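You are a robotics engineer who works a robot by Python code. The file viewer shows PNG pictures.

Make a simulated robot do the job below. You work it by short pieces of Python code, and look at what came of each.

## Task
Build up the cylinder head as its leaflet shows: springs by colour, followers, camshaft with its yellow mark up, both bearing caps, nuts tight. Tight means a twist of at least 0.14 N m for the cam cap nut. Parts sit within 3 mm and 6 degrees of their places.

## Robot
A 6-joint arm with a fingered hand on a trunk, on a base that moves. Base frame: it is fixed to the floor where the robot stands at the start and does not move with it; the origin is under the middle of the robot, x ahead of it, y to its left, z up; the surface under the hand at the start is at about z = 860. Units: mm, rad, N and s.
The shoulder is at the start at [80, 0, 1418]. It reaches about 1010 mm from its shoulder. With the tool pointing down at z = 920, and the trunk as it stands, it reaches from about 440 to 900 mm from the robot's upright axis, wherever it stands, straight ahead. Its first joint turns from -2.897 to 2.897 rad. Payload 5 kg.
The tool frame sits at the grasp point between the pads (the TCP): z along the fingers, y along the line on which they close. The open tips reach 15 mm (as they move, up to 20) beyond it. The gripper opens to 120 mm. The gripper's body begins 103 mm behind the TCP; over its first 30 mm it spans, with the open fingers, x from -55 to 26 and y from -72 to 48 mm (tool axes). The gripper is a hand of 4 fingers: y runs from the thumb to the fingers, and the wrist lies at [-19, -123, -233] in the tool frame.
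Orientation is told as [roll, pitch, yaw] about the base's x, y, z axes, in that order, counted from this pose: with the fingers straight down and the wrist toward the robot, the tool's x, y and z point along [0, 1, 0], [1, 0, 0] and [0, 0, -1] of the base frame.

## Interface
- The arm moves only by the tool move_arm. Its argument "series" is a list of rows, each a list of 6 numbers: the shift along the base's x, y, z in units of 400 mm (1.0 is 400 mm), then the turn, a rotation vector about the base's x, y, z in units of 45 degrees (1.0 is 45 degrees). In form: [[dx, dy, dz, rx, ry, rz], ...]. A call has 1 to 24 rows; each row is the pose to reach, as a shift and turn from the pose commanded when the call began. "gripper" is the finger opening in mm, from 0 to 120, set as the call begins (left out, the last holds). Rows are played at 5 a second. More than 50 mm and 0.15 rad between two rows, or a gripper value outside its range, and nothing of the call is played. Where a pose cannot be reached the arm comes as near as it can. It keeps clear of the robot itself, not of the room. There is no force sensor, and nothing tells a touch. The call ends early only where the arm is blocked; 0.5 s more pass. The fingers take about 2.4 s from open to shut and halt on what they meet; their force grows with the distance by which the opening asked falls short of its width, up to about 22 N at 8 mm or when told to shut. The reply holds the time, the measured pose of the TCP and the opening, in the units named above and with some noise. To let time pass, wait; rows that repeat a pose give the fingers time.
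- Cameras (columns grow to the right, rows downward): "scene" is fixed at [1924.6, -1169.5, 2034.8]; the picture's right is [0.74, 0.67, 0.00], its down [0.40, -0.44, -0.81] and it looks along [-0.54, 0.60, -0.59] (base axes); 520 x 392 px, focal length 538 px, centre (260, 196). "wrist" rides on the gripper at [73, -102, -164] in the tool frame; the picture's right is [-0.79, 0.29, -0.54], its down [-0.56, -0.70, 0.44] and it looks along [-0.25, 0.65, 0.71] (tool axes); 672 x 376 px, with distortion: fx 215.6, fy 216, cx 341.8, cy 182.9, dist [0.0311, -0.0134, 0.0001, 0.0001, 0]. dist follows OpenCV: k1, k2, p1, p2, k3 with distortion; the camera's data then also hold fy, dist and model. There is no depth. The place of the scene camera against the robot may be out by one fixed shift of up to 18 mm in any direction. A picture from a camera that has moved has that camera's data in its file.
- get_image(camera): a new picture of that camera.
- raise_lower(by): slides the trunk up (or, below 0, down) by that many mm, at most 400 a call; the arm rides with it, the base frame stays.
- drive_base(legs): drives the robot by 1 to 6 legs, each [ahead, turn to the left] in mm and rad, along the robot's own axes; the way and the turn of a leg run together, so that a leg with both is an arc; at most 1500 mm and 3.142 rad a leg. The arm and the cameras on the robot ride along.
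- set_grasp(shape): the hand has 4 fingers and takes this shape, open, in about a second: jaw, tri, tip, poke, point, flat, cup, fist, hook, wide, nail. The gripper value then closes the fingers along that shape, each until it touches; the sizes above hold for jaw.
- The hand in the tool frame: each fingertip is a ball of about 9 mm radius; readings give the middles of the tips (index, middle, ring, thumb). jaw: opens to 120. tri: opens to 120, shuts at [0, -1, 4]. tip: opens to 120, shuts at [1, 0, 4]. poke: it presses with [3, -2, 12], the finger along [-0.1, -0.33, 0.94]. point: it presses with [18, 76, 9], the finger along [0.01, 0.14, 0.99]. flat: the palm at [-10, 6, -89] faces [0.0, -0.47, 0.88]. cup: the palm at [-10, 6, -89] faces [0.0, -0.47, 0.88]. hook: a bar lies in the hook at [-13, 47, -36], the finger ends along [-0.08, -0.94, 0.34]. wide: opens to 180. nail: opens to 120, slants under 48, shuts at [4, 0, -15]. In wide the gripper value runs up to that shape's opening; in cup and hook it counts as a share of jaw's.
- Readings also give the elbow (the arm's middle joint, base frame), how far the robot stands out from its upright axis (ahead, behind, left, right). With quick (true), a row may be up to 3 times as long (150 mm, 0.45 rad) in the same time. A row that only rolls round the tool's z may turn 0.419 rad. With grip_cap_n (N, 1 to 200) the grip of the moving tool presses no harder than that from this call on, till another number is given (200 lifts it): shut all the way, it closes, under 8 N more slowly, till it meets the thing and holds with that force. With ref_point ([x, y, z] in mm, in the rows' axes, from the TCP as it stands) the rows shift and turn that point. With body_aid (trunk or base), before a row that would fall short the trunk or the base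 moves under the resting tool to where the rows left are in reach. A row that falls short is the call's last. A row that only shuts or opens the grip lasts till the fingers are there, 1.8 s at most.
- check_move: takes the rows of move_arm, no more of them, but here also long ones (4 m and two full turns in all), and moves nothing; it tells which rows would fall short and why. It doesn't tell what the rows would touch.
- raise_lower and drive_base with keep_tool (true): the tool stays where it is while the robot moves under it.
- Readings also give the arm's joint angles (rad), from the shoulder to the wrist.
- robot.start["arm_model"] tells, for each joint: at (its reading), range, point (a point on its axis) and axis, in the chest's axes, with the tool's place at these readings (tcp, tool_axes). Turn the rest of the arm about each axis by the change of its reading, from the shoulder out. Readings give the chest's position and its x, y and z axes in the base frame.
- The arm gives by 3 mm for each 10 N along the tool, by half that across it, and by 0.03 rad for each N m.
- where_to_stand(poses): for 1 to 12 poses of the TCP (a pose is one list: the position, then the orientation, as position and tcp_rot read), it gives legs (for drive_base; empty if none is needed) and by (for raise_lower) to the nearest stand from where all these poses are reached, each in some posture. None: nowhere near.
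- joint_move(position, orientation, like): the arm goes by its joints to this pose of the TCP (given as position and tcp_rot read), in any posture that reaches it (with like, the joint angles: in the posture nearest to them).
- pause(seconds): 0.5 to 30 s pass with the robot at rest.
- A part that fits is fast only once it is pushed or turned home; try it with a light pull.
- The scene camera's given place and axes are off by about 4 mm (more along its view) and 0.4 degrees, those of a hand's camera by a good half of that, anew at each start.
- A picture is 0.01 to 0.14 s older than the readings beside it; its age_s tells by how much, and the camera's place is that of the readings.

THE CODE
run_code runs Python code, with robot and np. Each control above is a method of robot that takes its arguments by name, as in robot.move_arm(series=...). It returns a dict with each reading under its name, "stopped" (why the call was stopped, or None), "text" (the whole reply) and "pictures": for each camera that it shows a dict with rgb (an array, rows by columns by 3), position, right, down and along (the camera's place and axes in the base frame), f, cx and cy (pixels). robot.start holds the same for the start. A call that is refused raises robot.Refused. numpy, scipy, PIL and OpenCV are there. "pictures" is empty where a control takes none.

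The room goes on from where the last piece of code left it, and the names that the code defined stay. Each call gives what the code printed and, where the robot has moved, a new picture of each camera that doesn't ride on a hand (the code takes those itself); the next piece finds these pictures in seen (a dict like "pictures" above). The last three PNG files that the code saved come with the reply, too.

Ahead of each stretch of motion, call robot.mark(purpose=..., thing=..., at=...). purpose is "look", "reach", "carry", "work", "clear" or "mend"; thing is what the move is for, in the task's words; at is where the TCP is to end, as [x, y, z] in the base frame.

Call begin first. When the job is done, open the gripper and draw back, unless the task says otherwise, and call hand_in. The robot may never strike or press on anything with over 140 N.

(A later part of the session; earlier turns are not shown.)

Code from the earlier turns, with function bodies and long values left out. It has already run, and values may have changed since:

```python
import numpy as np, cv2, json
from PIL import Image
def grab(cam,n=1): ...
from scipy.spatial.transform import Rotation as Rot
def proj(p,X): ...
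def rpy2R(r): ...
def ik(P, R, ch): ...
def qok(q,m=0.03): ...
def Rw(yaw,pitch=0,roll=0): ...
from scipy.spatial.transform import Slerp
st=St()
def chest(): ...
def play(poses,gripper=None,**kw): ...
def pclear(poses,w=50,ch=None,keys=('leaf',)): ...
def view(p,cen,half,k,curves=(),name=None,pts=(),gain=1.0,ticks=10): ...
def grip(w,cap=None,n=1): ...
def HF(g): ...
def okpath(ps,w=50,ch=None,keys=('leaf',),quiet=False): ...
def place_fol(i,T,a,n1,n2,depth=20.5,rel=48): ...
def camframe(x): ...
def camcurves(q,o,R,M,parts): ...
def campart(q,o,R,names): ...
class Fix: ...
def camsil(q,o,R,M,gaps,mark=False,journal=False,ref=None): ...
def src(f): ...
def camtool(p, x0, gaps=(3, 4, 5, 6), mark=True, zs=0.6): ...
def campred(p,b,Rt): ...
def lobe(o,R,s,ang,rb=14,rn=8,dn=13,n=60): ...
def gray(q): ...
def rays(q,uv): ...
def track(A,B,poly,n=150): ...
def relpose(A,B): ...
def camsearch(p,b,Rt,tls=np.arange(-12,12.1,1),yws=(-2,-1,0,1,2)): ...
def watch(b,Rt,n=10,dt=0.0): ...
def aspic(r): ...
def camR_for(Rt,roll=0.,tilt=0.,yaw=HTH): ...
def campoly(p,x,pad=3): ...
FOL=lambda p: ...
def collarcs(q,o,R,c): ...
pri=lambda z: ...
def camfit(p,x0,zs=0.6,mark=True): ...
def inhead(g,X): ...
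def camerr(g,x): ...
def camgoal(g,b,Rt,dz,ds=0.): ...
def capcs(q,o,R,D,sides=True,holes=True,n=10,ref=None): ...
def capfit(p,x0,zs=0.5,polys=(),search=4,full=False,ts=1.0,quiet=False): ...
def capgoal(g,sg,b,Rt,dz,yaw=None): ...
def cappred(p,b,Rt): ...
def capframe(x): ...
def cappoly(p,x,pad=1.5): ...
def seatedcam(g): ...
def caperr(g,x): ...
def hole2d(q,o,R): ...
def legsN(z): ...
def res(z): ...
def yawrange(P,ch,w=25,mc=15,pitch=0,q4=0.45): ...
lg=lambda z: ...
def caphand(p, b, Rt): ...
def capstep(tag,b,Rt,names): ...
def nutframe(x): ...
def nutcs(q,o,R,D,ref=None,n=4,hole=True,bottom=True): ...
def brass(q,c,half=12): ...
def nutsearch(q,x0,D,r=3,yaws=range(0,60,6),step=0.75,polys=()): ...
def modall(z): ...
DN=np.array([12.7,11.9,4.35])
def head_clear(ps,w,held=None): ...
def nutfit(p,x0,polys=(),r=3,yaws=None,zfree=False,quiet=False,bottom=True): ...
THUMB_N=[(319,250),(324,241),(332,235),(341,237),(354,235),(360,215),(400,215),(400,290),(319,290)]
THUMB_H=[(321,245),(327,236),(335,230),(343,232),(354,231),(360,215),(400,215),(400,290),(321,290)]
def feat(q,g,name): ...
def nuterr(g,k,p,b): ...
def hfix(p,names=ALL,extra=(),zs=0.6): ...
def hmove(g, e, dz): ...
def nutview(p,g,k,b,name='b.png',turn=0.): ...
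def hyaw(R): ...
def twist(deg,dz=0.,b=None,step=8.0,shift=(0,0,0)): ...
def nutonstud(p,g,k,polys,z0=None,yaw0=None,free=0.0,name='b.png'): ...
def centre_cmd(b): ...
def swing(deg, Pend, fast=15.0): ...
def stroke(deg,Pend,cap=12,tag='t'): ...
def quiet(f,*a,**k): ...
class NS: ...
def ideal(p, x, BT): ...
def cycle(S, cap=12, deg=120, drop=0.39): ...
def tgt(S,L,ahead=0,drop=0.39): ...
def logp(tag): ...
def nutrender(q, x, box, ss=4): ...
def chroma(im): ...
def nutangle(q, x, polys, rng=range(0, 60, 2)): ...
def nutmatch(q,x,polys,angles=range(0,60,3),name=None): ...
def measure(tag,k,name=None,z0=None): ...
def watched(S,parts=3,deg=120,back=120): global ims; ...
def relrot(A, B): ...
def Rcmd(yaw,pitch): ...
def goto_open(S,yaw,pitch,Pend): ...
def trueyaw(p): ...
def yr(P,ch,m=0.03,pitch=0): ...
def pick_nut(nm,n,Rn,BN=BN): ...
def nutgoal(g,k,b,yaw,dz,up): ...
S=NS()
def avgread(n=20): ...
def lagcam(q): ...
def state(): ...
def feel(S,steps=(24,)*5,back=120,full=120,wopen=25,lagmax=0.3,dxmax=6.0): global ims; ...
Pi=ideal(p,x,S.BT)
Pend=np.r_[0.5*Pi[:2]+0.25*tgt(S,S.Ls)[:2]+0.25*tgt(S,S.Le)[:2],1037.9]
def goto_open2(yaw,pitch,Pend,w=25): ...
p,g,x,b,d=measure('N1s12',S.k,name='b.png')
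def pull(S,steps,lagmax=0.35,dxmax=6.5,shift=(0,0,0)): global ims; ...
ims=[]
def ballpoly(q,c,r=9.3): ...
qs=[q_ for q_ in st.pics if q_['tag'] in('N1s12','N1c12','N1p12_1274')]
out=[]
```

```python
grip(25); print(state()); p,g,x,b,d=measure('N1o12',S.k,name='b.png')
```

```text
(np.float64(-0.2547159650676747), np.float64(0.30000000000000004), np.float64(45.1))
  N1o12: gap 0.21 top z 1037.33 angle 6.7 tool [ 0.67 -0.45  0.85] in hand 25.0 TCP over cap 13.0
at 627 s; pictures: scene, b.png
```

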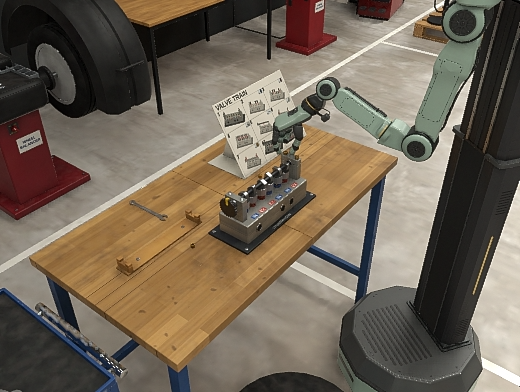

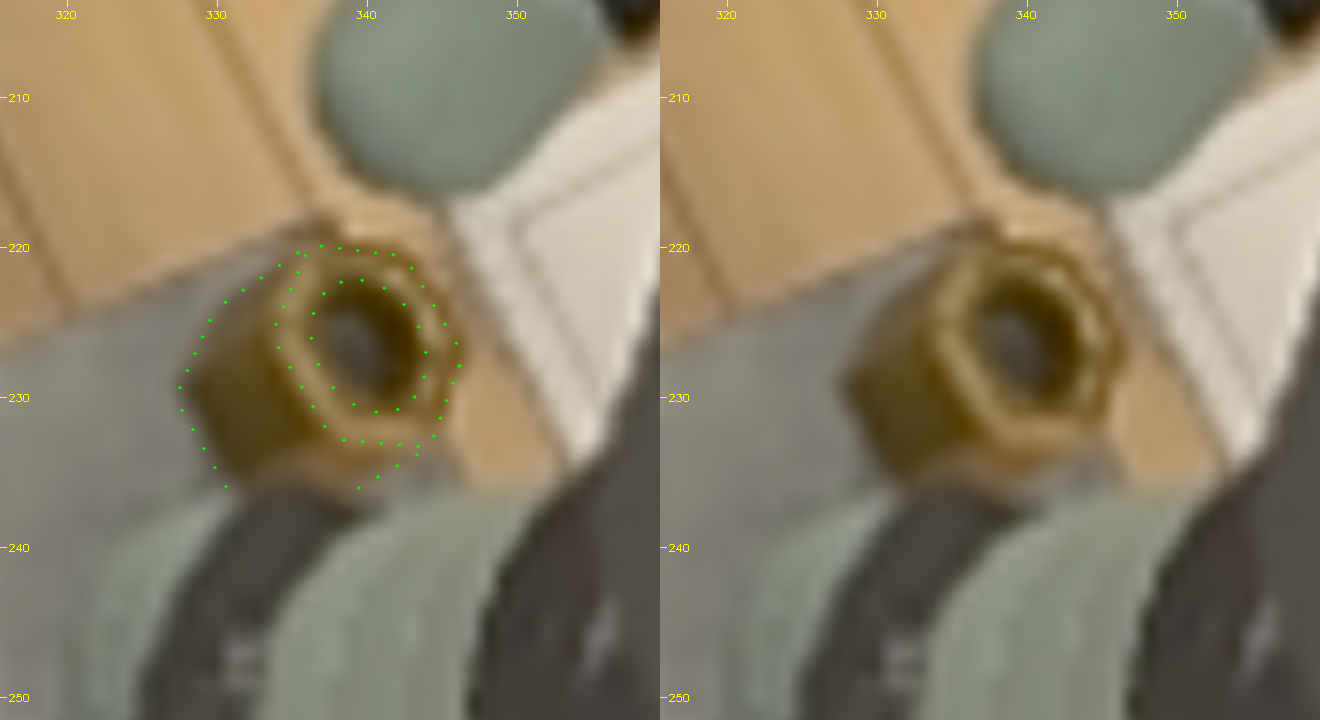

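```python
for r in st.log[-58:]:
    if 'tcp_rot' in r:
        t=np.array(r['fingertips']); y=hyaw(rpy2R(r['tcp_rot'])); print(r['time'],round(y,2),np.round(np.degrees(r['tcp_rot'][:2]),2),r['position'],r['gripper_width'],t[0],t[3])
```

```text
503.4 219.74 [ 0.29 -3.78] [967.8, 90.1, 1039.5] 25.4 [ 0.7 21.4  5.7] [  0.9 -23.4   2.9]
504.3 219.74 [ 0.29 -3.78] [967.1, 90.2, 1066.8] 25.7 [ 0.7 21.4  5.7] [  0.9 -23.4   2.9]
507.2 222.2 [ 0.29 -4.01] [944.8, 396.2, 903.7] 25.7 [ 0.7 21.4  5.7] [  0.9 -23.4   2.9]
508.5 225.64 [-0.17 -3.84] [941.9, 395.7, 877.0] 26.5 [ 0.7 21.4  5.7] [  1.7 -21.6   3.1]
509.9 225.76 [-0.23 -3.55] [943.2, 397.0, 877.4] 5.3 [2.6 9.2 4.9] [  0.  -17.4   3.5]
511.2 223.75 [-0.17  0.46] [946.7, 399.5, 874.9] 35.1 [ 1.1 22.1  4. ] [  0.4 -29.6   2.9]
512.9 223.75 [-0.17  0.46] [947.0, 399.7, 874.8] 17.3 [ 1.9 13.2  3.2] [  0.4 -15.1   1.6]
513.9 223.75 [-0.29  0.46] [946.5, 399.6, 889.4] 17.8 [ 2.  12.1  2.9] [  0.4 -15.1   1.6]
517.2 278.12 [-0.11  0.23] [916.1, 86.8, 1058.1] 17.8 [ 2.  12.1  2.9] [  0.4 -15.1   1.6]
518.0 278.01 [-0.11  0.23] [919.2, 85.6, 1051.2] 17.8 [ 2.  12.1  2.9] [  0.4 -15.1   1.6]
519.1 278.01 [-0.11  0.23] [917.7, 86.3, 1045.3] 17.8 [ 2.  12.1  2.9] [  0.4 -15.1   1.6]
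522.7 157.85 [0.4  0.11] [918.0, 86.4, 1044.4] 16.9 [ 2.7 12.6  3.2] [  0.4 -15.1   1.6]
524.2 158.08 [0.11 0.23] [918.1, 87.3, 1042.4] 23.4 [ 1.3 21.1  5.2] [ -0.1 -22.    5.2]
526.9 278.3 [ 0.11 -0.06] [919.2, 86.4, 1042.6] 24.7 [ 1.  21.8  4.8] [ -0.1 -22.    5.2]
528.2 278.18 [ 0.11 -0.06] [918.2, 85.5, 1039.8] 10.4 [ 1.6 11.5  4.9] [ -0.9 -14.4   2.6]
532.1 157.96 [ 0.4  -0.11] [917.7, 86.2, 1041.5] 9.1 [ 2.2 12.1  4.6] [  0.1 -14.    3.4]
533.6 158.19 [0.34 0.11] [918.1, 86.2, 1041.7] 26.0 [ 1.7 20.3  5. ] [ -1.5 -22.4   2.7]
536.3 278.41 [-0.46 -0.17] [919.7, 85.7, 1041.0] 26.0 [ 1.7 20.3  5. ] [ -0.1 -21.5   2.8]
538.0 278.3 [-0.29 -0.06] [919.7, 85.8, 1041.3] 10.6 [ 2.1 12.1  4.3] [ -0.1 -15.1   3.1]
541.9 158.08 [-0.23 -0.11] [919.4, 86.9, 1042.5] 10.3 [ 2.1 12.1  4.3] [ -1.1 -15.    3.1]
543.5 158.14 [-0.23 -0.11] [917.9, 85.8, 1041.5] 26.6 [ 0.1 22.8  5.3] [  0.2 -22.6   2.9]
546.1 278.12 [-0.11  0.23] [918.5, 87.0, 1042.2] 26.7 [ 1.3 21.   4.8] [  0.2 -22.6   2.9]
547.4 277.84 [-0.17  0.17] [916.6, 86.3, 1041.7] 12.3 [ 2.1 13.1  3.9] [ -0.4 -15.7   2.9]
551.2 158.14 [0.11 0.34] [918.1, 85.9, 1040.2] 11.1 [ 2.7 12.8  3.7] [  0.6 -13.8   3.9]
552.7 158.14 [0.11 0.34] [918.1, 85.9, 1040.2] 26.7 [ 0.2 21.2  4.7] [  0.3 -23.7   2.7]
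555.4 278.3 [-0.06 -0.23] [917.4, 86.3, 1039.8] 26.5 [ 0.2 21.2  4.7] [  0.3 -23.7   2.7]
556.7 278.24 [ 0.06 -0.23] [917.2, 86.2, 1039.5] 11.5 [ 2.  11.9  4.3] [ -0.5 -14.7   3. ]
560.4 158.08 [ 0.17 -0.17] [918.8, 87.1, 1041.6] 10.6 [ 2.  11.9  4.3] [ -0.1 -14.2   3.4]
561.9 158.08 [ 0.17 -0.17] [918.2, 86.2, 1041.2] 26.3 [ 0.5 20.6  5.4] [ -0.5 -22.7   2.9]
564.5 278.53 [-0.52  0.  ] [918.3, 86.2, 1042.3] 25.8 [ 0.5 20.6  5.4] [ -0.5 -22.7   2.9]
566.0 278.35 [-0.34 -0.06] [919.1, 85.9, 1041.5] 9.3 [ 2.6 10.9  4.3] [ -0.1 -14.9   3. ]
569.9 157.91 [-0.29 -0.17] [917.2, 87.5, 1041.2] 7.7 [ 2.6 10.9  4.3] [ -0.1 -14.9   3. ]
571.4 158.02 [-0.4  -0.06] [917.7, 87.6, 1040.9] 27.1 [ 0.3 22.2  4.4] [ -0.4 -22.7   3. ]
574.0 278.35 [-0.17  0.23] [917.3, 87.1, 1040.9] 26.7 [ 0.3 22.2  4.4] [ -0.4 -22.7   3. ]
575.7 278.18 [-0.11  0.29] [918.4, 87.2, 1040.6] 9.9 [ 1.7 13.6  4.6] [  0.2 -14.4   2.5]
579.6 158.37 [0.29 0.11] [918.3, 87.4, 1040.6] 8.9 [ 2.4 12.8  5.1] [  0.2 -14.4   2.5]
581.1 158.25 [-0.06  0.29] [919.0, 86.5, 1041.3] 27.4 [ 0.6 22.3  4.6] [ -0.6 -23.4   3.1]
583.7 278.47 [-0.06 -0.29] [918.3, 86.1, 1041.2] 27.4 [ 0.6 22.3  4.6] [ -0.6 -23.4   3.1]
585.4 278.18 [ 0.06 -0.23] [917.3, 86.4, 1039.9] 8.9 [ 2.7 11.7  4.2] [  0.6 -15.    2.4]
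589.2 158.25 [ 0.23 -0.17] [918.0, 87.9, 1040.6] 7.0 [ 2.1 10.7  5.6] [  0.6 -15.    2.4]
590.9 158.31 [ 0.34 -0.23] [918.1, 88.0, 1040.5] 27.5 [ 1.3 21.9  4.5] [ -0.3 -21.8   2.7]
593.6 278.58 [-0.52 -0.06] [918.4, 86.5, 1039.7] 27.5 [ 1.3 21.9  4.5] [ -0.3 -21.8   2.7]
595.3 278.35 [-0.34  0.  ] [918.1, 86.7, 1039.6] 9.1 [ 1.8 13.   4.5] [  0.4 -13.9   3.2]
599.2 157.91 [ 0.   -0.17] [918.9, 86.2, 1040.5] 10.1 [ 1.7 12.7  4.3] [  0.4 -13.9   3.2]
600.6 157.91 [ 0.   -0.06] [918.1, 87.6, 1040.3] 26.5 [ 0.6 21.5  4.7] [ -0.5 -23.5   3. ]
603.2 278.53 [-0.17  0.29] [918.0, 87.4, 1040.1] 26.7 [ 0.6 21.5  4.7] [ -0.5 -23.5   3. ]
604.9 278.3 [-0.06  0.4 ] [917.9, 87.1, 1040.0] 8.2 [ 3.7 11.7  4.5] [ -1.2 -14.4   2.4]
608.7 158.02 [0.11 0.06] [918.9, 87.1, 1039.8] 7.3 [ 3.7 11.7  4.5] [ -0.4 -14.7   2.9]
610.2 158.19 [0.06 0.46] [918.7, 86.8, 1039.5] 32.7 [ 2.  21.9  4.9] [ -1.2 -26.6   3.3]
613.0 278.3 [ 0.11 -0.4 ] [919.0, 86.6, 1039.8] 28.2 [ 2.  21.9  4.9] [  1.  -23.2   2.9]
614.7 278.07 [ 0.17 -0.34] [919.1, 86.5, 1039.4] 10.0 [ 2.5 11.3  4. ] [  0.4 -14.    2.5]
616.6 238.07 [0.17 0.  ] [918.5, 85.5, 1039.4] 9.4 [ 2.5 11.3  4. ] [ -1.  -14.1   2.6]
618.5 197.8 [ 0.52 -0.34] [920.4, 88.0, 1040.7] 0.1 [ 6.5 -9.2 -1.8] [-9.5 -7.3  0.8]
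620.0 197.91 [ 0.52 -0.34] [919.3, 87.9, 1039.8] 30.1 [ 1.  23.9  4.9] [ -0.5 -22.6   2.5]
621.9 235.84 [ 0.   -2.92] [919.1, 85.0, 1037.8] 25.6 [ 1.1 21.9  4.6] [ -1.  -23.3   4.2]
623.4 235.84 [ 0.   -3.09] [918.8, 85.7, 1037.8] 6.2 [ 5.3 10.6  5.4] [ -2.9 -14.3   3.4]
624.6 222.15 [ 0.23 -3.21] [917.3, 85.8, 1038.5] 5.5 [5.2 9.5 4.8] [ -5.3 -13.9   2.7]
626.8 221.75 [ 0.23 -2.86] [918.6, 87.3, 1038.2] 26.6 [ 0.9 22.6  5.4] [  0.6 -22.5   4. ]
at 627 s; pictures: none, as the robot has not moved
```

```python
print(THUMB_H, THUMB_N)
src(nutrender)
qs=[q_ for q_ in st.pics if q_['tag'] in('N1t3','N1t5','N1t8','N1t10','N1c11','N1t11_0','N1c12','N1p12_1274')]
out=[]
for q_ in qs:
    t=np.array(q_['tips']); 
    out.append(view(q_,(337,227),(12,12),14,[],None,gain=1.9))
Image.fromarray(np.vstack([np.hstack(out[:4]),np.hstack(out[4:])])).save('a.png')
```

```text
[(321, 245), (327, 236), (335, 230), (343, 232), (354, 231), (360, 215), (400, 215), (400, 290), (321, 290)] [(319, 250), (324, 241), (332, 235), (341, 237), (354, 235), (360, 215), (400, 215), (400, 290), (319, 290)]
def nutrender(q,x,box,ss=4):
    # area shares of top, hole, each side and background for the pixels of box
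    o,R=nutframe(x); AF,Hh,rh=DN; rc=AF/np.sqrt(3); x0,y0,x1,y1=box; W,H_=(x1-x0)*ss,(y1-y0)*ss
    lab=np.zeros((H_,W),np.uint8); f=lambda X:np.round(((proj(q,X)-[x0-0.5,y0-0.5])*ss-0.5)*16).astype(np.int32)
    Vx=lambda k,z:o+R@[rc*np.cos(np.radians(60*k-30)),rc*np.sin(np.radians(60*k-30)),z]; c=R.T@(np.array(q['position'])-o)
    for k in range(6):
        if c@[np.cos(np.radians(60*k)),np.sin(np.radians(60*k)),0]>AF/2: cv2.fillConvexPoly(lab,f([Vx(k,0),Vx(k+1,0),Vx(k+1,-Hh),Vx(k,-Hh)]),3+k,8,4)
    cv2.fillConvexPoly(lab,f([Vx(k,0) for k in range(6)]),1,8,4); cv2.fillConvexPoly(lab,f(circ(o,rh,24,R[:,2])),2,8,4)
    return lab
at 627 s; pictures: a.png
```

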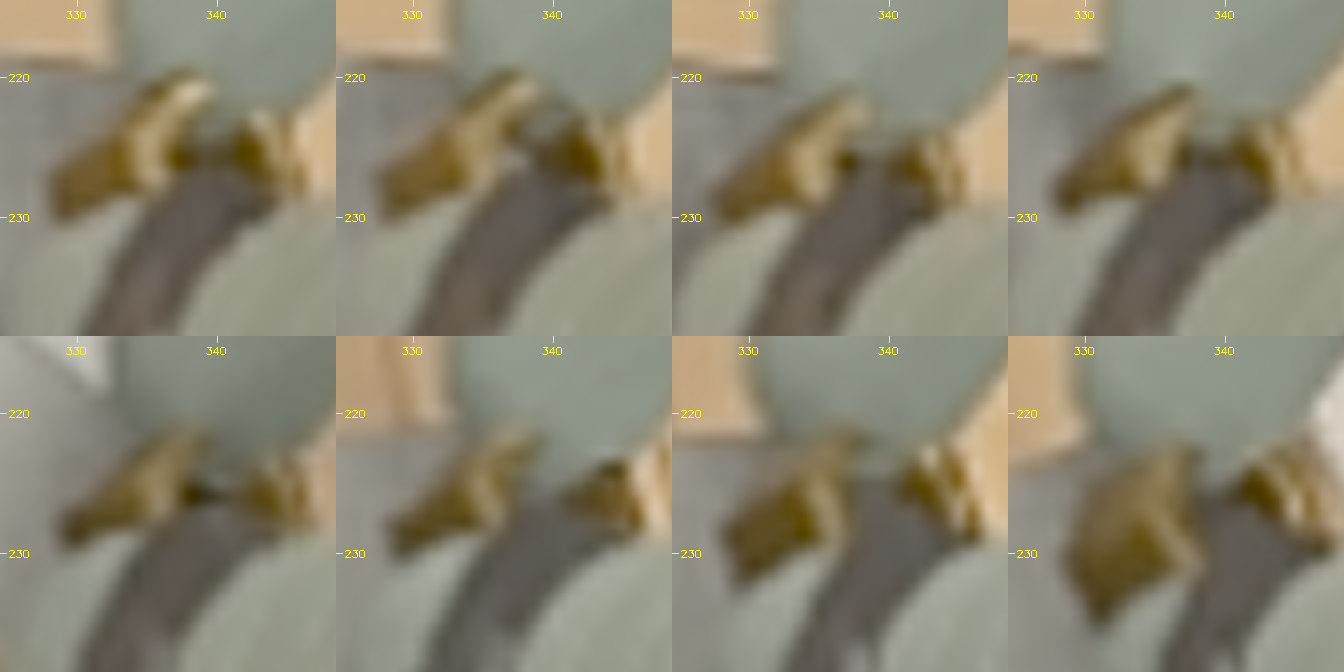

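```python
Pi=ideal(p,x,S.BT); Pend=np.r_[0.5*Pi[:2]+0.5*st.P[:2],1038.4]; print(Pi,Pend)
goto_open2(237,-3,Pend); p,g,x,b,d=measure('N1s13',S.k); S.i=13; print('lag',state())
ims=[]; grip(0,cap=12); logp('N1c13'); q=pull(S,(20,))
```

```text
[ 916.16   86.11 1038.33] [ 915.93   86.02 1038.4 ]
  N1s13: gap 0.31 top z 1038.80 angle 6.4 tool [ 0.3  -0.32  0.39] in hand 9.4 TCP over cap 12.6
lag (np.float64(-0.014038614587718712), np.float64(0.8), np.float64(44.6))
N1c13 tips [ 2.8 13.4  4.9] [ -0.1 -13.7   4.4] w 7.3 yaw 236.87 yaw err -0.13 err [1.3 1.3 0.9]
N1p13_1294 tips [ 3.6 12.7  5.1] [ -5.7 -13.    3.6] w 5.7 yaw 217.28 yaw err 0.28 err [2.1 1.2 0. ]
  stop: lag 0.28 dx 9.3 dy 25.7
at 631 s; pictures: scene, a.png
```

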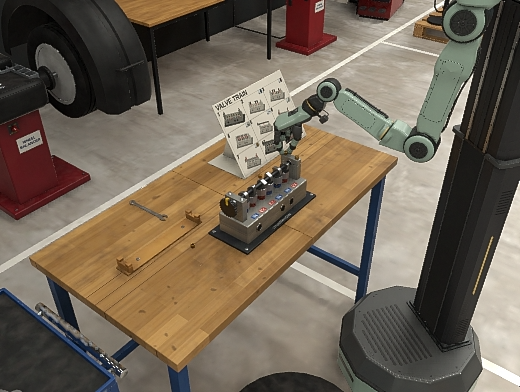

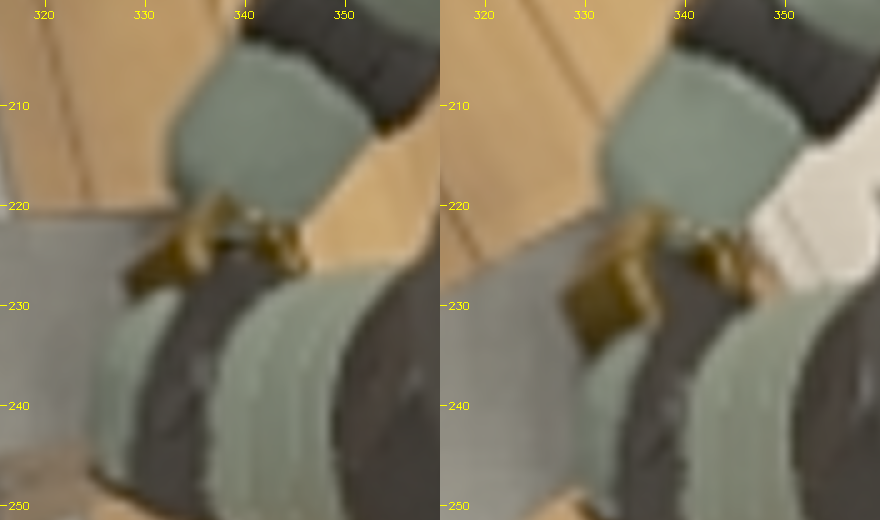

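```python
A=st.pics[-1]; grip(25); print(state(), st.last['fingertips']); p,g,x,b,d=measure('N1o13',S.k,name='b.png'); print(relrot(A,p))
for q_ in st.pics:
    if q_['tag'] in ('N1c11','N1t11_0','N1c12','N1p12_1274','N1c13','N1p13_1294','N1t10','N1t9'):
        gg=quiet(hfix,q_); t=np.array(q_['tips']); print(q_['tag'],[ (inhead(gg,q_['P']+q_['R']@t[i])-[150,0,79.4]).round(1) for i in (0,3)])
for q_ in st.pics:
    if q_['tag'] in ('N2c13','N2t13_0','N2c14','N2t14_0','N2t14_1','N2t12_1','N2t12_2'):
        gg=quiet(hfix,q_); t=np.array(q_['tips']); print(q_['tag'],[ (inhead(gg,q_['P']+q_['R']@t[i])-[150,0,79.4]).round(1) for i in (0,3)])
```

```text
(np.float64(-0.124857223679669), np.float64(0.20000000000000007), np.float64(48.7)) [[0.9, 21.7, 4.7], [-11.5, -3.6, -57.9], [-33.0, -8.4, -66.5], [0.7, -27.0, 2.7]]
  N1o13: gap 0.26 top z 1036.85 angle 55.6 tool [ 0.34 -0.01  0.85] in hand 18.7 TCP over cap 13.0
(array([ 0.02, -0.45,  0.6 ]), array([ 0.06, -0.01, -0.4 ]), np.float64(0.03979784899733119), 408)
N1t9 [array([  4. , -36.1,  10.8]), array([ -6.5, -11.6,  11.8])]
N1t10 [array([  2.1, -36.2,  10.2]), array([ -5.8, -10.6,  11.9])]
N1c11 [array([-11.4, -20.4,  10. ]), array([ 13.7, -24.3,  11.3])]
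N1t11_0 [array([-11.2, -28.6,   9.7]), array([ 11.4, -16.5,  11.1])]
N1c12 [array([-12.2, -27. ,   8.1]), array([ 12.5, -18.1,   8.8])]
N1p12_1274 [array([-10.9, -28.8,   8.8]), array([ 11.9, -16.8,   9.5])]
N1c13 [array([-11.8, -30.2,   8.9]), array([ 11.6, -16.1,   8.1])]
N1p13_1294 [array([-10. , -33.3,   9.4]), array([ 11.9, -17. ,   9.6])]
N2t12_1 [array([-2.5, 11.9, 10.5]), array([-0.2, 37.7, 12.8])]
N2t12_2 [array([ 4. , 12.8,  9.9]), array([-8.4, 35.4, 13.5])]
N2c13 [array([-12.2,  27.5,   9.1]), array([13.1, 23.6, 10.9])]
N2t13_0 [array([-11.7,  19.7,   9.3]), array([11.4, 31.6, 10.9])]
N2c14 [array([-12.9,  22.2,   8.2]), array([12.6, 28.4,  8.4])]
N2t14_0 [array([-12.1,  20.3,   8. ]), array([12.4, 29. ,  8.8])]
N2t14_1 [array([-12.9,  20.8,   9.5]), array([11.4, 32.1, 10.4])]
at 633 s; pictures: scene, b.png
```

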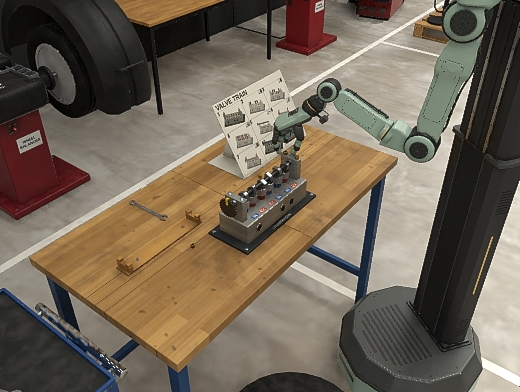

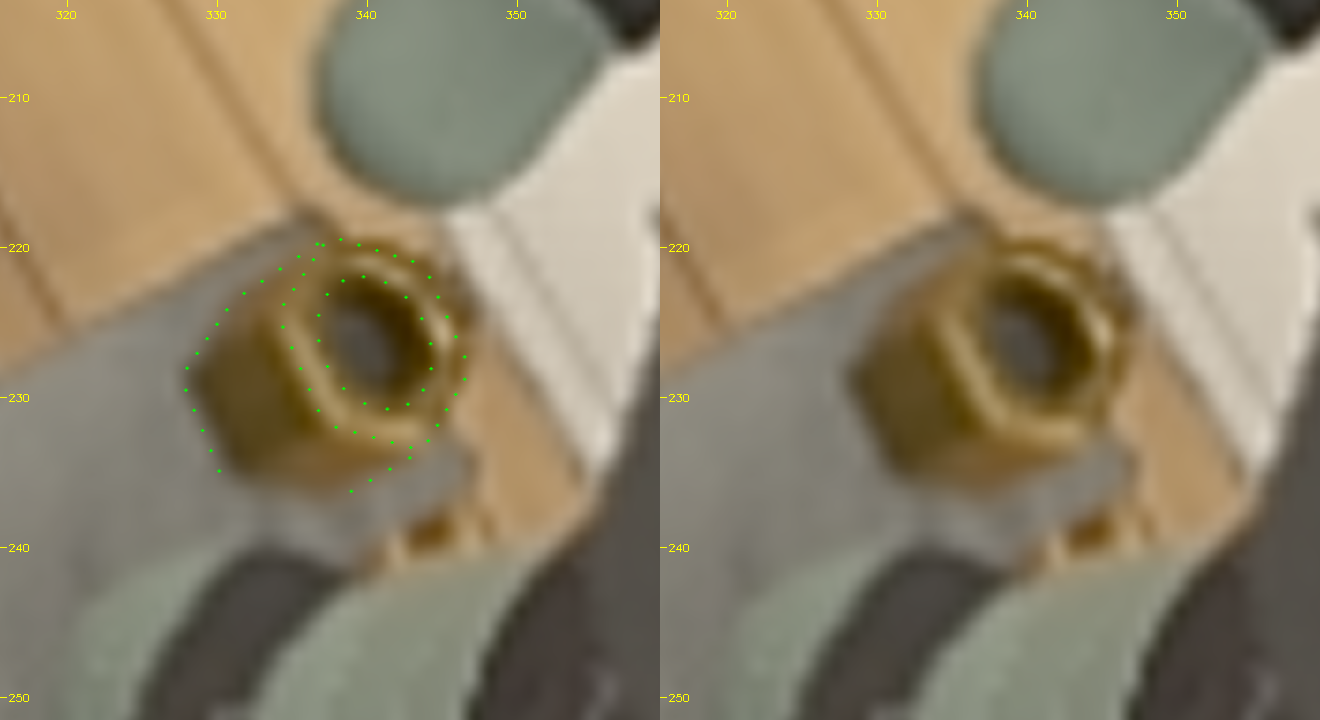

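```python
def tipsz(q,k):
    gg=quiet(hfix,q); t=np.array(q['tips']); return [(inhead(gg,q['P']+q['R']@t[i])-[k[0]*150,k[1]*24,79.4]).round(1) for i in (0,3)]
def pull(S,steps,lagmax=0.3,dxmax=6.5,shift=(0,0,0)):
    global ims
    for j,a in enumerate(steps):
        play(twist(-a,0,b=np.zeros(3),shift=shift)); S.turn+=a; q=logp(f'{S.nm}p{S.i}_{S.turn}'); lag,dx,dy=state(); print('     tips on cap',tipsz(q,S.k))
        if lag>=lagmax or dx>=dxmax or dy<20 or dx<-2.5: print('  stop: lag',round(lag,2),'dx',round(dx,1),'dy',round(dy,1)); break
    Image.fromarray(np.hstack(ims[-6:])).save('a.png'); return q
robot.mark(purpose='work',thing='cam cap nut',at=[916.,86.,1039.8])
Pi=ideal(p,x,S.BT); Pend=np.r_[0.5*Pi[:2]+0.5*st.P[:2],1039.8]; print(Pi,Pend); S.turn=1249
goto_open2(225,-3,Pend); p,g,x,b,d=measure('N1s14',S.k); S.i=14; print('lag',state())
ims=[]; grip(0,cap=14); q=logp('N1c14'); print('     tips on cap',tipsz(q,S.k))
```

```text
[ 915.86   86.16 1038.85] [ 915.9    86.09 1039.8 ]
  N1s14: gap 0.29 top z 1037.28 angle 54.5 tool [ 0.49 -0.44  2.1 ] in hand 9.7 TCP over cap 14.3
lag (np.float64(-0.1607438713612055), np.float64(0.4), np.float64(42.3))
N1c14 tips [ 1.5 11.2  4.6] [ -2.3 -15.6   1.9] w 11.9 yaw 224.84 yaw err -0.16 err [ 1.4 -0.9 -1.5]
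     tips on cap [array([-8.9, -9.6,  9.3]), array([11.6,  8.2, 10.7])]
at 636 s; pictures: scene
```

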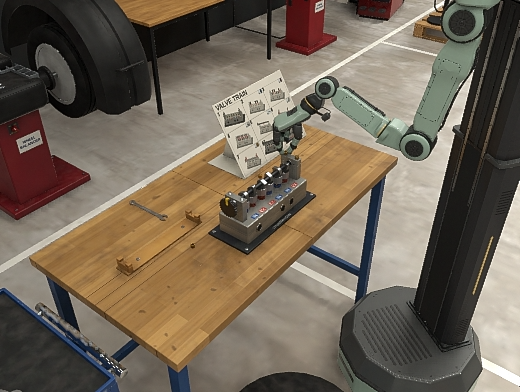

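```python
q=pull(S,(18,),shift=(0,0,0.5))
lag,dx,dy=state()
if lag<0.3 and -2.5<dx<6.5 and dy>20: q=pull(S,(18,18))
```

```text
N1p14_1267 tips [ 1.8 10.3  4.9] [ -4.8 -14.9   2. ] w 9.5 yaw 207.02 yaw err 0.02 err [-0.8  4.2 -0.2]
     tips on cap [array([ -2.7, -11.9,  10.4]), array([13.2,  8.8, 12.1])]
  stop: lag 0.02 dx 6.6 dy 25.2
at 637 s; pictures: scene, a.png
```

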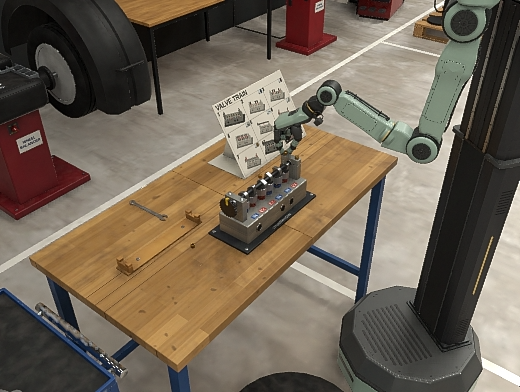

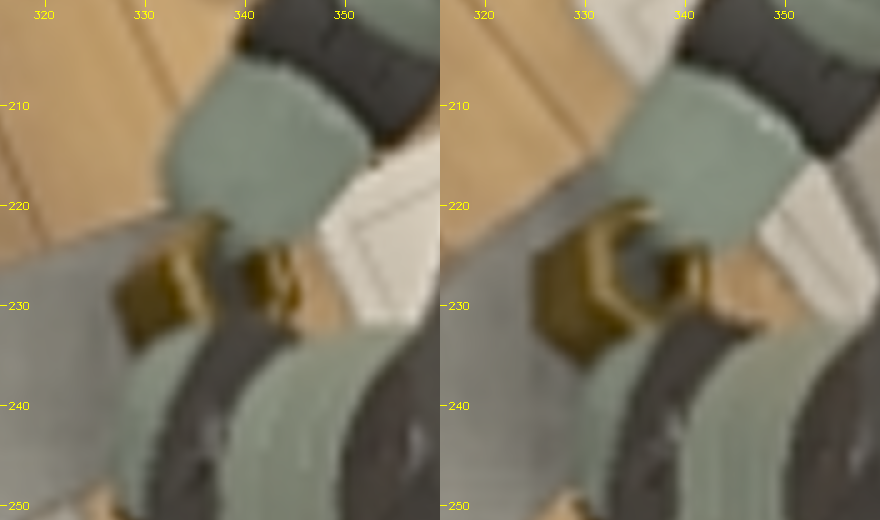

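```python
q=st.pics[-1]; gg=quiet(hfix,q)
X=HF(gg)(150,24,79.4+DN[1]); cs=[np.concatenate([c[1] for c in nutcs(q,*nutframe(np.r_[X,9.2]),DN)]), np.array([HF(gg)(150+s_,b_,79.4) for s_ in (-11,11) for b_ in np.linspace(-36,36,30)])]
Image.fromarray(view(q,(370,260),(130,100),5,cs,None,gain=1.5)).save('a.png')
sc=grab('scene',8); Image.fromarray(cv2.resize(sc['rgb'][100:190,245:335],None,fx=10,fy=10,interpolation=cv2.INTER_CUBIC)).save('b.png')
print(q['R'].T@(X-q['P'])); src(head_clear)
```

```text
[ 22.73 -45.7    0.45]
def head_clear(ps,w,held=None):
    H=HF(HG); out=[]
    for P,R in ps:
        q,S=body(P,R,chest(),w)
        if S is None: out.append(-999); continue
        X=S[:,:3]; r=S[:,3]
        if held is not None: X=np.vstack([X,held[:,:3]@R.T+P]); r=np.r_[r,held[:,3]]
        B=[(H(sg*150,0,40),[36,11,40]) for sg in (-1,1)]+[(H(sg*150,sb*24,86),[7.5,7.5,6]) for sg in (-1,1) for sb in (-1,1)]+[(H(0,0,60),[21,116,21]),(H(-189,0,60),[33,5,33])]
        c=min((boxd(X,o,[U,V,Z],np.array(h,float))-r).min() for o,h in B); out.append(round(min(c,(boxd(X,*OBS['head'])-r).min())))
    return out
at 637 s; pictures: a.png, b.png
```

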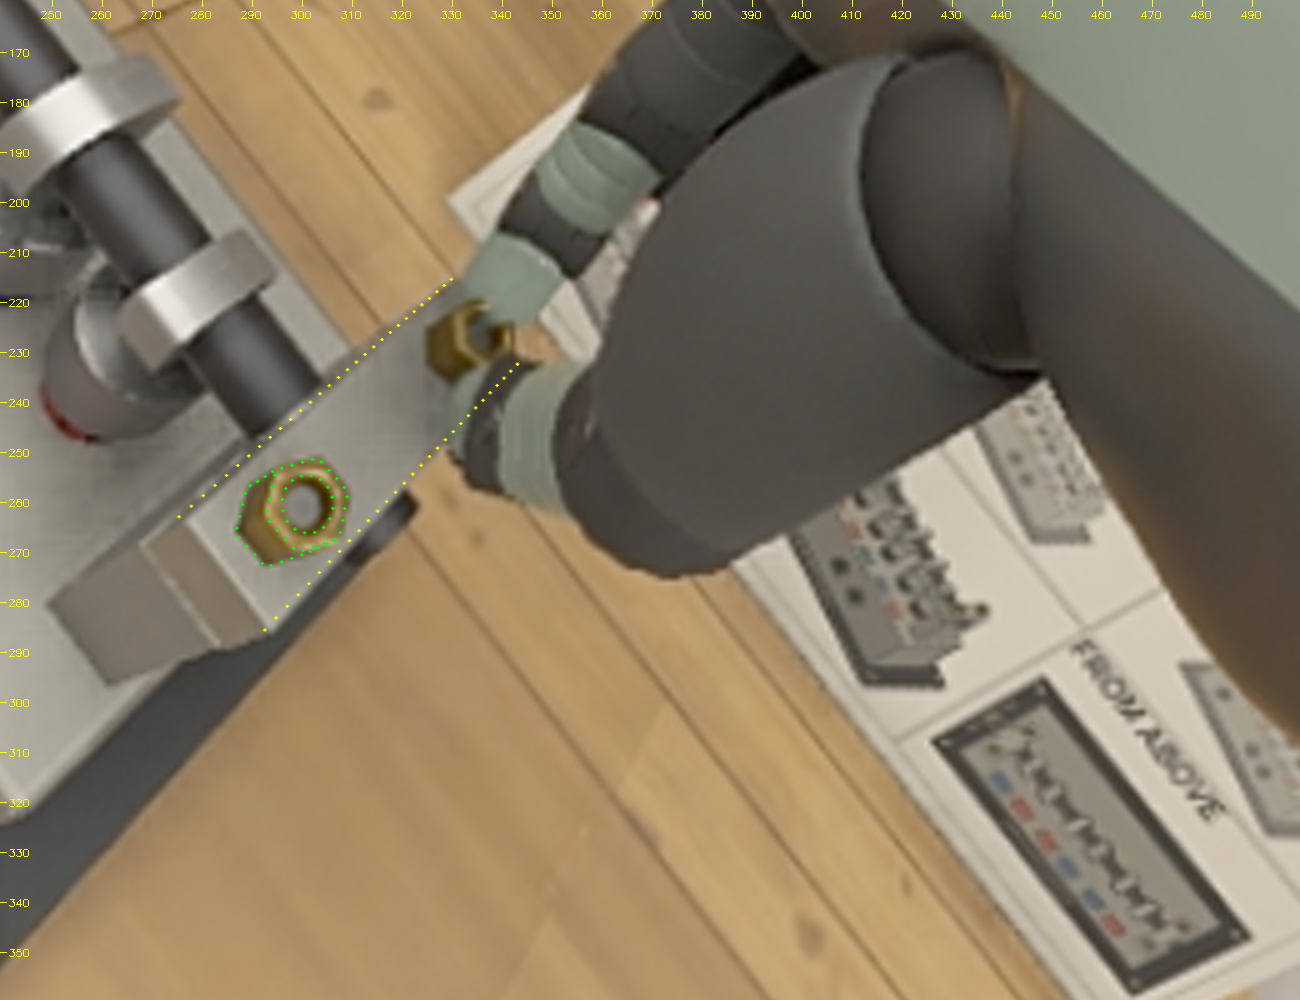

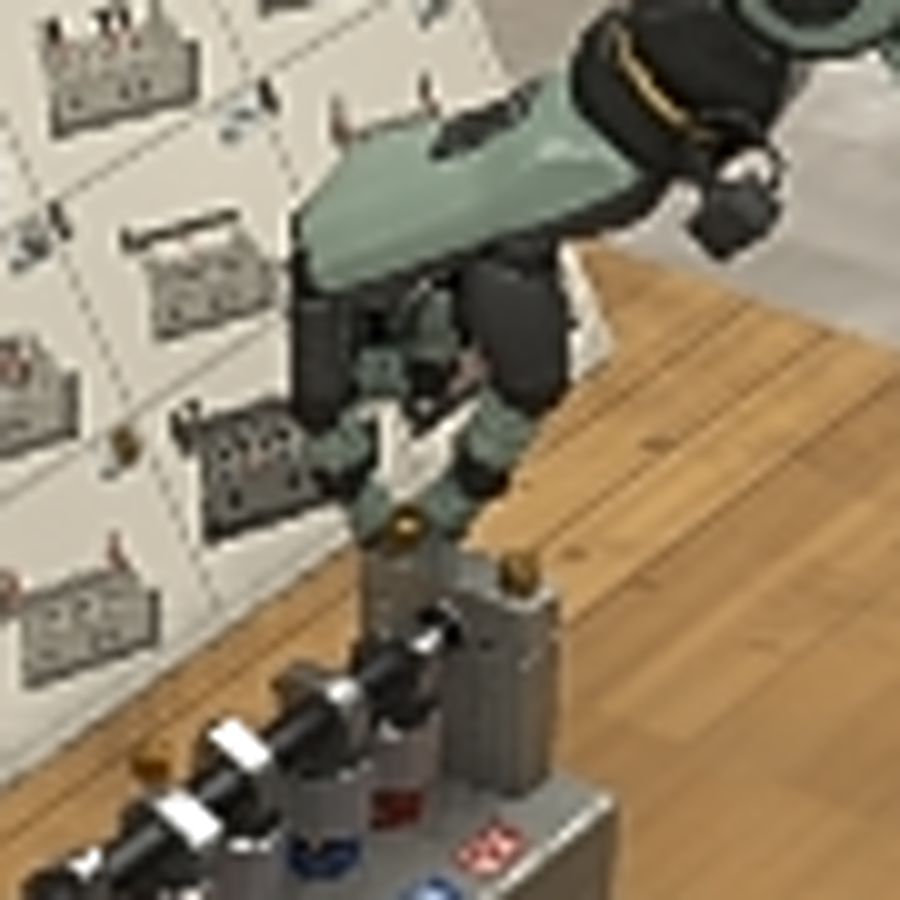

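```python
robot.mark(purpose='mend',thing='cam cap nut',at=[916.,86.3,1040.8])
grip(25); print(state()); p,g,x,b,d=measure('N1o14',S.k,name='b.png'); print(ideal(p,x,S.BT))
for q_ in st.pics:
    if q_['tag'][:3] in ('N1s','N1o') and q_['tag'][3:].isdigit(): print(q_['tag'],round(hyaw(q_['cR'])),'cmd z for 15.2 over cap',round(q_['cP'][2]-q_['overcap']+15.2,1))
```

```text
(np.float64(-0.037027079442879085), np.float64(2.2), np.float64(50.7))
  N1o14: gap 0.46 top z 1036.54 angle 15.4 tool [2.11 0.42 2.08] in hand -11.6 TCP over cap 14.4
[ 916.21   84.45 1039.54]
N1o1 158 cmd z for 15.2 over cap 1041.4
N1s2 278 cmd z for 15.2 over cap 1041.1
N1o2 158 cmd z for 15.2 over cap 1041.9
N1s3 278 cmd z for 15.2 over cap 1042.2
N1o3 158 cmd z for 15.2 over cap 1041.8
N1s4 278 cmd z for 15.2 over cap 1041.4
N1o4 158 cmd z for 15.2 over cap 1042.4
N1s5 278 cmd z for 15.2 over cap 1042.6
N1o5 158 cmd z for 15.2 over cap 1041.2
N1s6 278 cmd z for 15.2 over cap 1040.9
N1o6 158 cmd z for 15.2 over cap 1041.5
N1s7 278 cmd z for 15.2 over cap 1042.1
N1o7 158 cmd z for 15.2 over cap 1041.2
N1s8 278 cmd z for 15.2 over cap 1041.3
N1o8 158 cmd z for 15.2 over cap 1040.8
N1s9 278 cmd z for 15.2 over cap 1041.7
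N1o9 158 cmd z for 15.2 over cap 1040.9
N1s10 278 cmd z for 15.2 over cap 1042.0
N1o10 158 cmd z for 15.2 over cap 1041.2
N1s11 278 cmd z for 15.2 over cap 1040.8
N1o11 198 cmd z for 15.2 over cap 1039.6
N1s12 236 cmd z for 15.2 over cap 1040.7
N1o12 222 cmd z for 15.2 over cap 1040.1
N1s13 237 cmd z for 15.2 over cap 1041.0
N1o13 217 cmd z for 15.2 over cap 1040.6
N1s14 225 cmd z for 15.2 over cap 1040.7
N1o14 207 cmd z for 15.2 over cap 1041.1
at 639 s; pictures: scene, b.png
```

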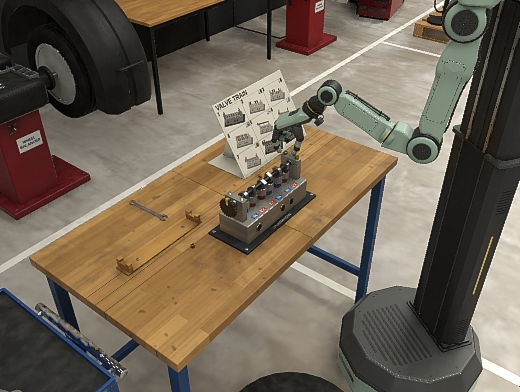

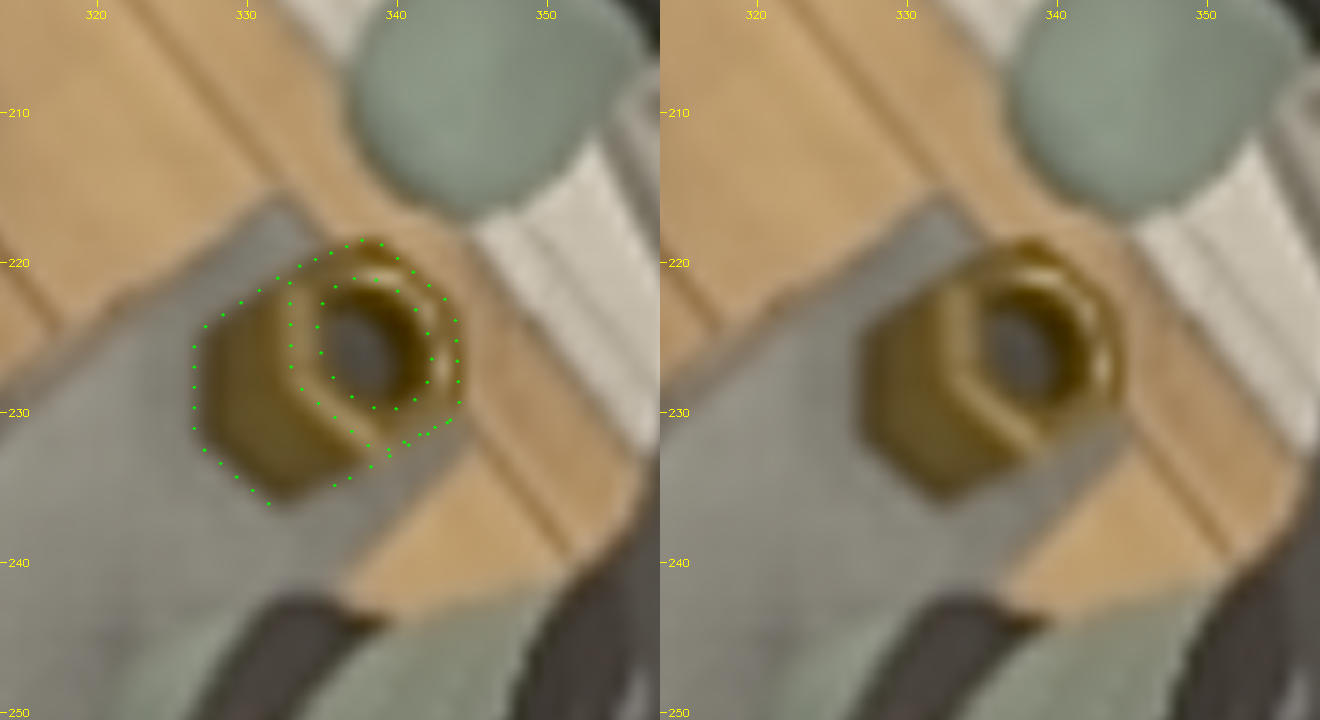

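```python
S.turn=1289; S.floor=1041.2
robot.mark(purpose='work',thing='cam cap nut',at=[916.2,86.1,1041.2])
goto_open2(245,0,np.array([916.2,86.1,1041.2])); p,g,x,b,d=measure('N1s15',S.k); S.i=15; print('lag',state())
ims=[]; grip(0,cap=12); q=logp('N1c15'); print('     tips on cap',tipsz(q,S.k))
q=pull(S,(30,30,20,20),shift=(0,0.05,0))
```

```text
N1s15: gap 0.32 top z 1037.49 angle 18.3 tool [0.19 0.78 3.51] in hand 13.6 TCP over cap 15.7
lag (np.float64(-0.3364041598347569), np.float64(1.9), np.float64(43.8))
N1c15 tips [ 2.5 12.7  4.7] [  0.4 -14.4   2.8] w 8.0 yaw 244.72 yaw err -0.28 err [ 2.9  1.6 -1.3]
     tips on cap [array([-12.1,  -3.6,   9.9]), array([12.6,  7.8, 11.8])]
N1p15_1319 tips [ 2.9 12.3  5.2] [  0.4 -14.4   2.8] w 7.7 yaw 214.87 yaw err -0.13 err [ 2.7  1.6 -1.2]
     tips on cap [array([-8.6, -8.7, 10. ]), array([ 7.2, 12.9, 12.4])]
N1p15_1349 tips [ 2.9 12.3  5.2] [  0.4 -14.4   2.8] w 7.8 yaw 184.96 yaw err -0.04 err [ 2.7  1.2 -1.3]
     tips on cap [array([ -2.8, -11.9,  10. ]), array([ 0.1, 14.7, 12.3])]
N1p15_1369 tips [ 3.2 13.2  5.7] [ -0.2 -14.3   2.9] w 7.0 yaw 164.9 yaw err -0.1 err [ 3.1  1.3 -1. ]
     tips on cap [array([  1.8, -12.7,   9.3]), array([-3.9, 14.4, 12.2])]
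N1p15_1389 tips [ 3.2 13.2  5.7] [ -0.2 -14.3   2.9] w 6.9 yaw 145.02 yaw err 0.02 err [ 2.7  0.9 -1.7]
     tips on cap [array([  6.3, -11.4,   8.9]), array([-8.4, 12.1, 11.6])]
at 648 s; pictures: scene
```

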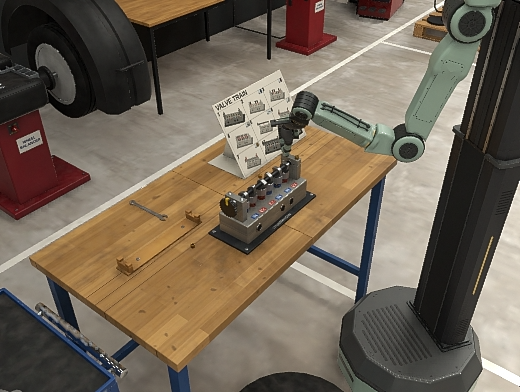

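```python
ps=twist(-20,0,b=np.zeros(3)); okpath(ps,12); assert all(qok(ik(a,b_,chest())) for a,b_ in ps)
q=pull(S,(20,),shift=(0,0,0.3))
```

```text
rows 5 clear 101 q4min 1.74 q6min -1.92 maxdq 0.09
N1p15_1409 tips [ 2.  12.1  5. ] [  1.9 -13.7   4.2] w 7.0 yaw 124.85 yaw err -0.15 err [ 2.2  0.9 -1.7]
numpy/_core/fromnumeric.py:3860: RuntimeWarning: Mean of empty slice.
  return _methods._mean(a, axis=axis, dtype=dtype,
numpy/_core/_methods.py:144: RuntimeWarning: invalid value encountered in scalar divide
  ret = ret.dtype.type(ret / rcount)
     tips on cap [array([ 9.6, -8.1,  9.8]), array([-12.5,   5.2,  10.5])]
at 649 s; pictures: scene
```

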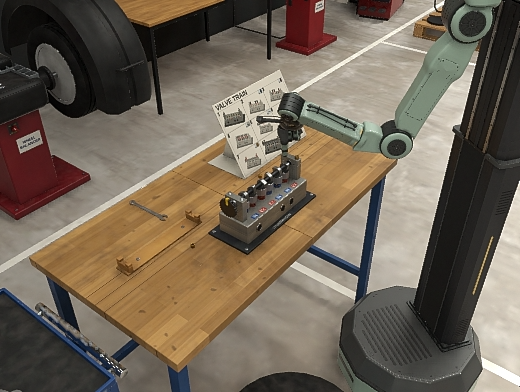

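```python
grip(25); p,g,x,b,d=measure('N1o15',S.k,name='b.png')
play(swing(120,np.array([916.2,86.1,1041.3]))); p,g,x,b,d=measure('N1s16',S.k); S.i=16; print('lag',state())
ims=[]; grip(0,cap=14); q=logp('N1c16'); print('     tips on cap',tipsz(q,S.k))
if 0<state()[1]<5: q=pull(S,(15,15,15,15),dxmax=5.5)
```

```text
N1o15: gap 0.04 top z 1037.04 angle 15.0 tool [-0.34  1.41  3.96] in hand 10.1 TCP over cap 15.9
  N1s16: gap 0.14 top z 1036.94 angle 11.7 tool [0.15 0.03 3.17] in hand 6.7 TCP over cap 15.2
lag (np.float64(0.007370517243714403), np.float64(1.3), np.float64(44.400000000000006))
N1c16 tips [ 3.1 13.   3.9] [  0.5 -13.2   3. ] w 10.6 yaw 244.89 yaw err -0.11 err [ 2.6  1.6 -1.6]
     tips on cap [array([-12.2,  -3.9,  10.9]), array([12. ,  6.5, 11.8])]
N1p16_1424 tips [ 1.3 13.3  5.2] [ -1.2 -13.9   2.8] w 8.8 yaw 229.88 yaw err -0.12 err [ 2.9  0.9 -1.4]
     tips on cap [array([-10.3,  -8.3,   9.3]), array([11. ,  8.8, 11.7])]
N1p16_1439 tips [ 1.8 11.5  4.9] [ -0.8 -14.2   2.8] w 8.8 yaw 214.87 yaw err -0.13 err [ 2.6  1.2 -1.2]
     tips on cap [array([-7.1, -8.9, 11. ]), array([ 8.4, 11.7, 13.2])]
N1p16_1454 tips [ 1.7 12.1  5.5] [ -0.8 -14.2   2.8] w 8.7 yaw 200.03 yaw err 0.03 err [ 2.9  1.2 -1.3]
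     tips on cap [array([ -4.5, -10.9,   9.6]), array([ 5.3, 13.6, 12.2])]
N1p16_1469 tips [ 1.7 12.1  5.5] [ -0.2 -13.2   3.7] w 8.6 yaw 184.9 yaw err -0.1 err [ 3.2  1.  -1.2]
     tips on cap [array([ -1.7, -11.4,   9.6]), array([ 0.7, 13.9, 11.5])]
at 659 s; pictures: scene, b.png
```

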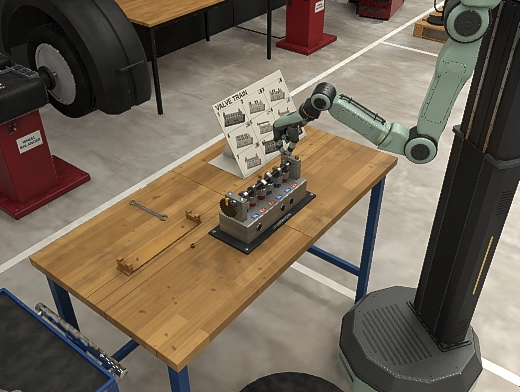

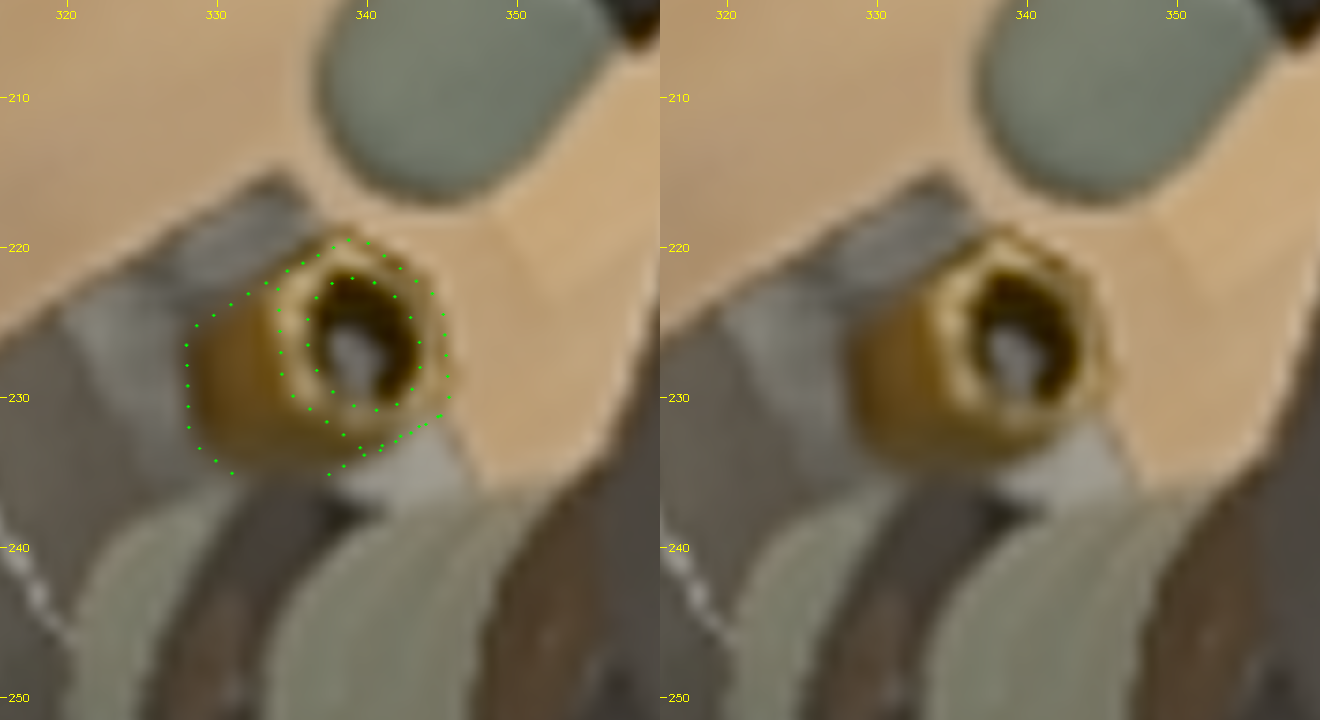

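```python
def sheet(ims,n=3):
    L=list(ims[-2*n:]); 
    while len(L)%n: L.append(np.zeros_like(L[0]))
    Image.fromarray(np.vstack([np.hstack(L[i:i+n]) for i in range(0,len(L),n)])).save('a.png')
def pull(S,steps,lagmax=0.3,dxmax=5.5,shift=(0,0,0)):
    global ims
    for j,a in enumerate(steps):
        play(twist(-a,0,b=np.zeros(3),shift=shift)); S.turn+=a; q=logp(f'{S.nm}p{S.i}_{S.turn}'); lag,dx,dy=state(); print('     tips on cap',tipsz(q,S.k))
        if lag>=lagmax or dx>=dxmax or dy<20 or dx<-2.5: print('  stop: lag',round(lag,2),'dx',round(dx,1),'dy',round(dy,1)); break
    sheet(ims); return q
q=pull(S,(20,20,20))
```

```text
N1p16_1489 tips [ 1.7 12.1  5.5] [ -0.2 -13.2   3.7] w 8.6 yaw 164.78 yaw err -0.22 err [ 3.1  0.6 -1.5]
     tips on cap [array([  2.5, -11.5,   9. ]), array([-4. , 13. , 10.9])]
N1p16_1509 tips [ 1.7 12.1  5.5] [ -0.2 -13.2   3.7] w 8.6 yaw 144.84 yaw err -0.16 err [ 3.2  0.6 -1.2]
     tips on cap [array([ 6.4, -9.8,  9.5]), array([-8.1, 11. , 11.3])]
N1p16_1529 tips [ 1.7 12.1  5.5] [ -2.  -14.    3.1] w 8.7 yaw 125.02 yaw err 0.02 err [ 1.6  0.2 -0.9]
     tips on cap [array([ 8.9, -8.5,  9.8]), array([-11.6,   8.1,  12.3])]
at 663 s; pictures: scene, a.png
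```

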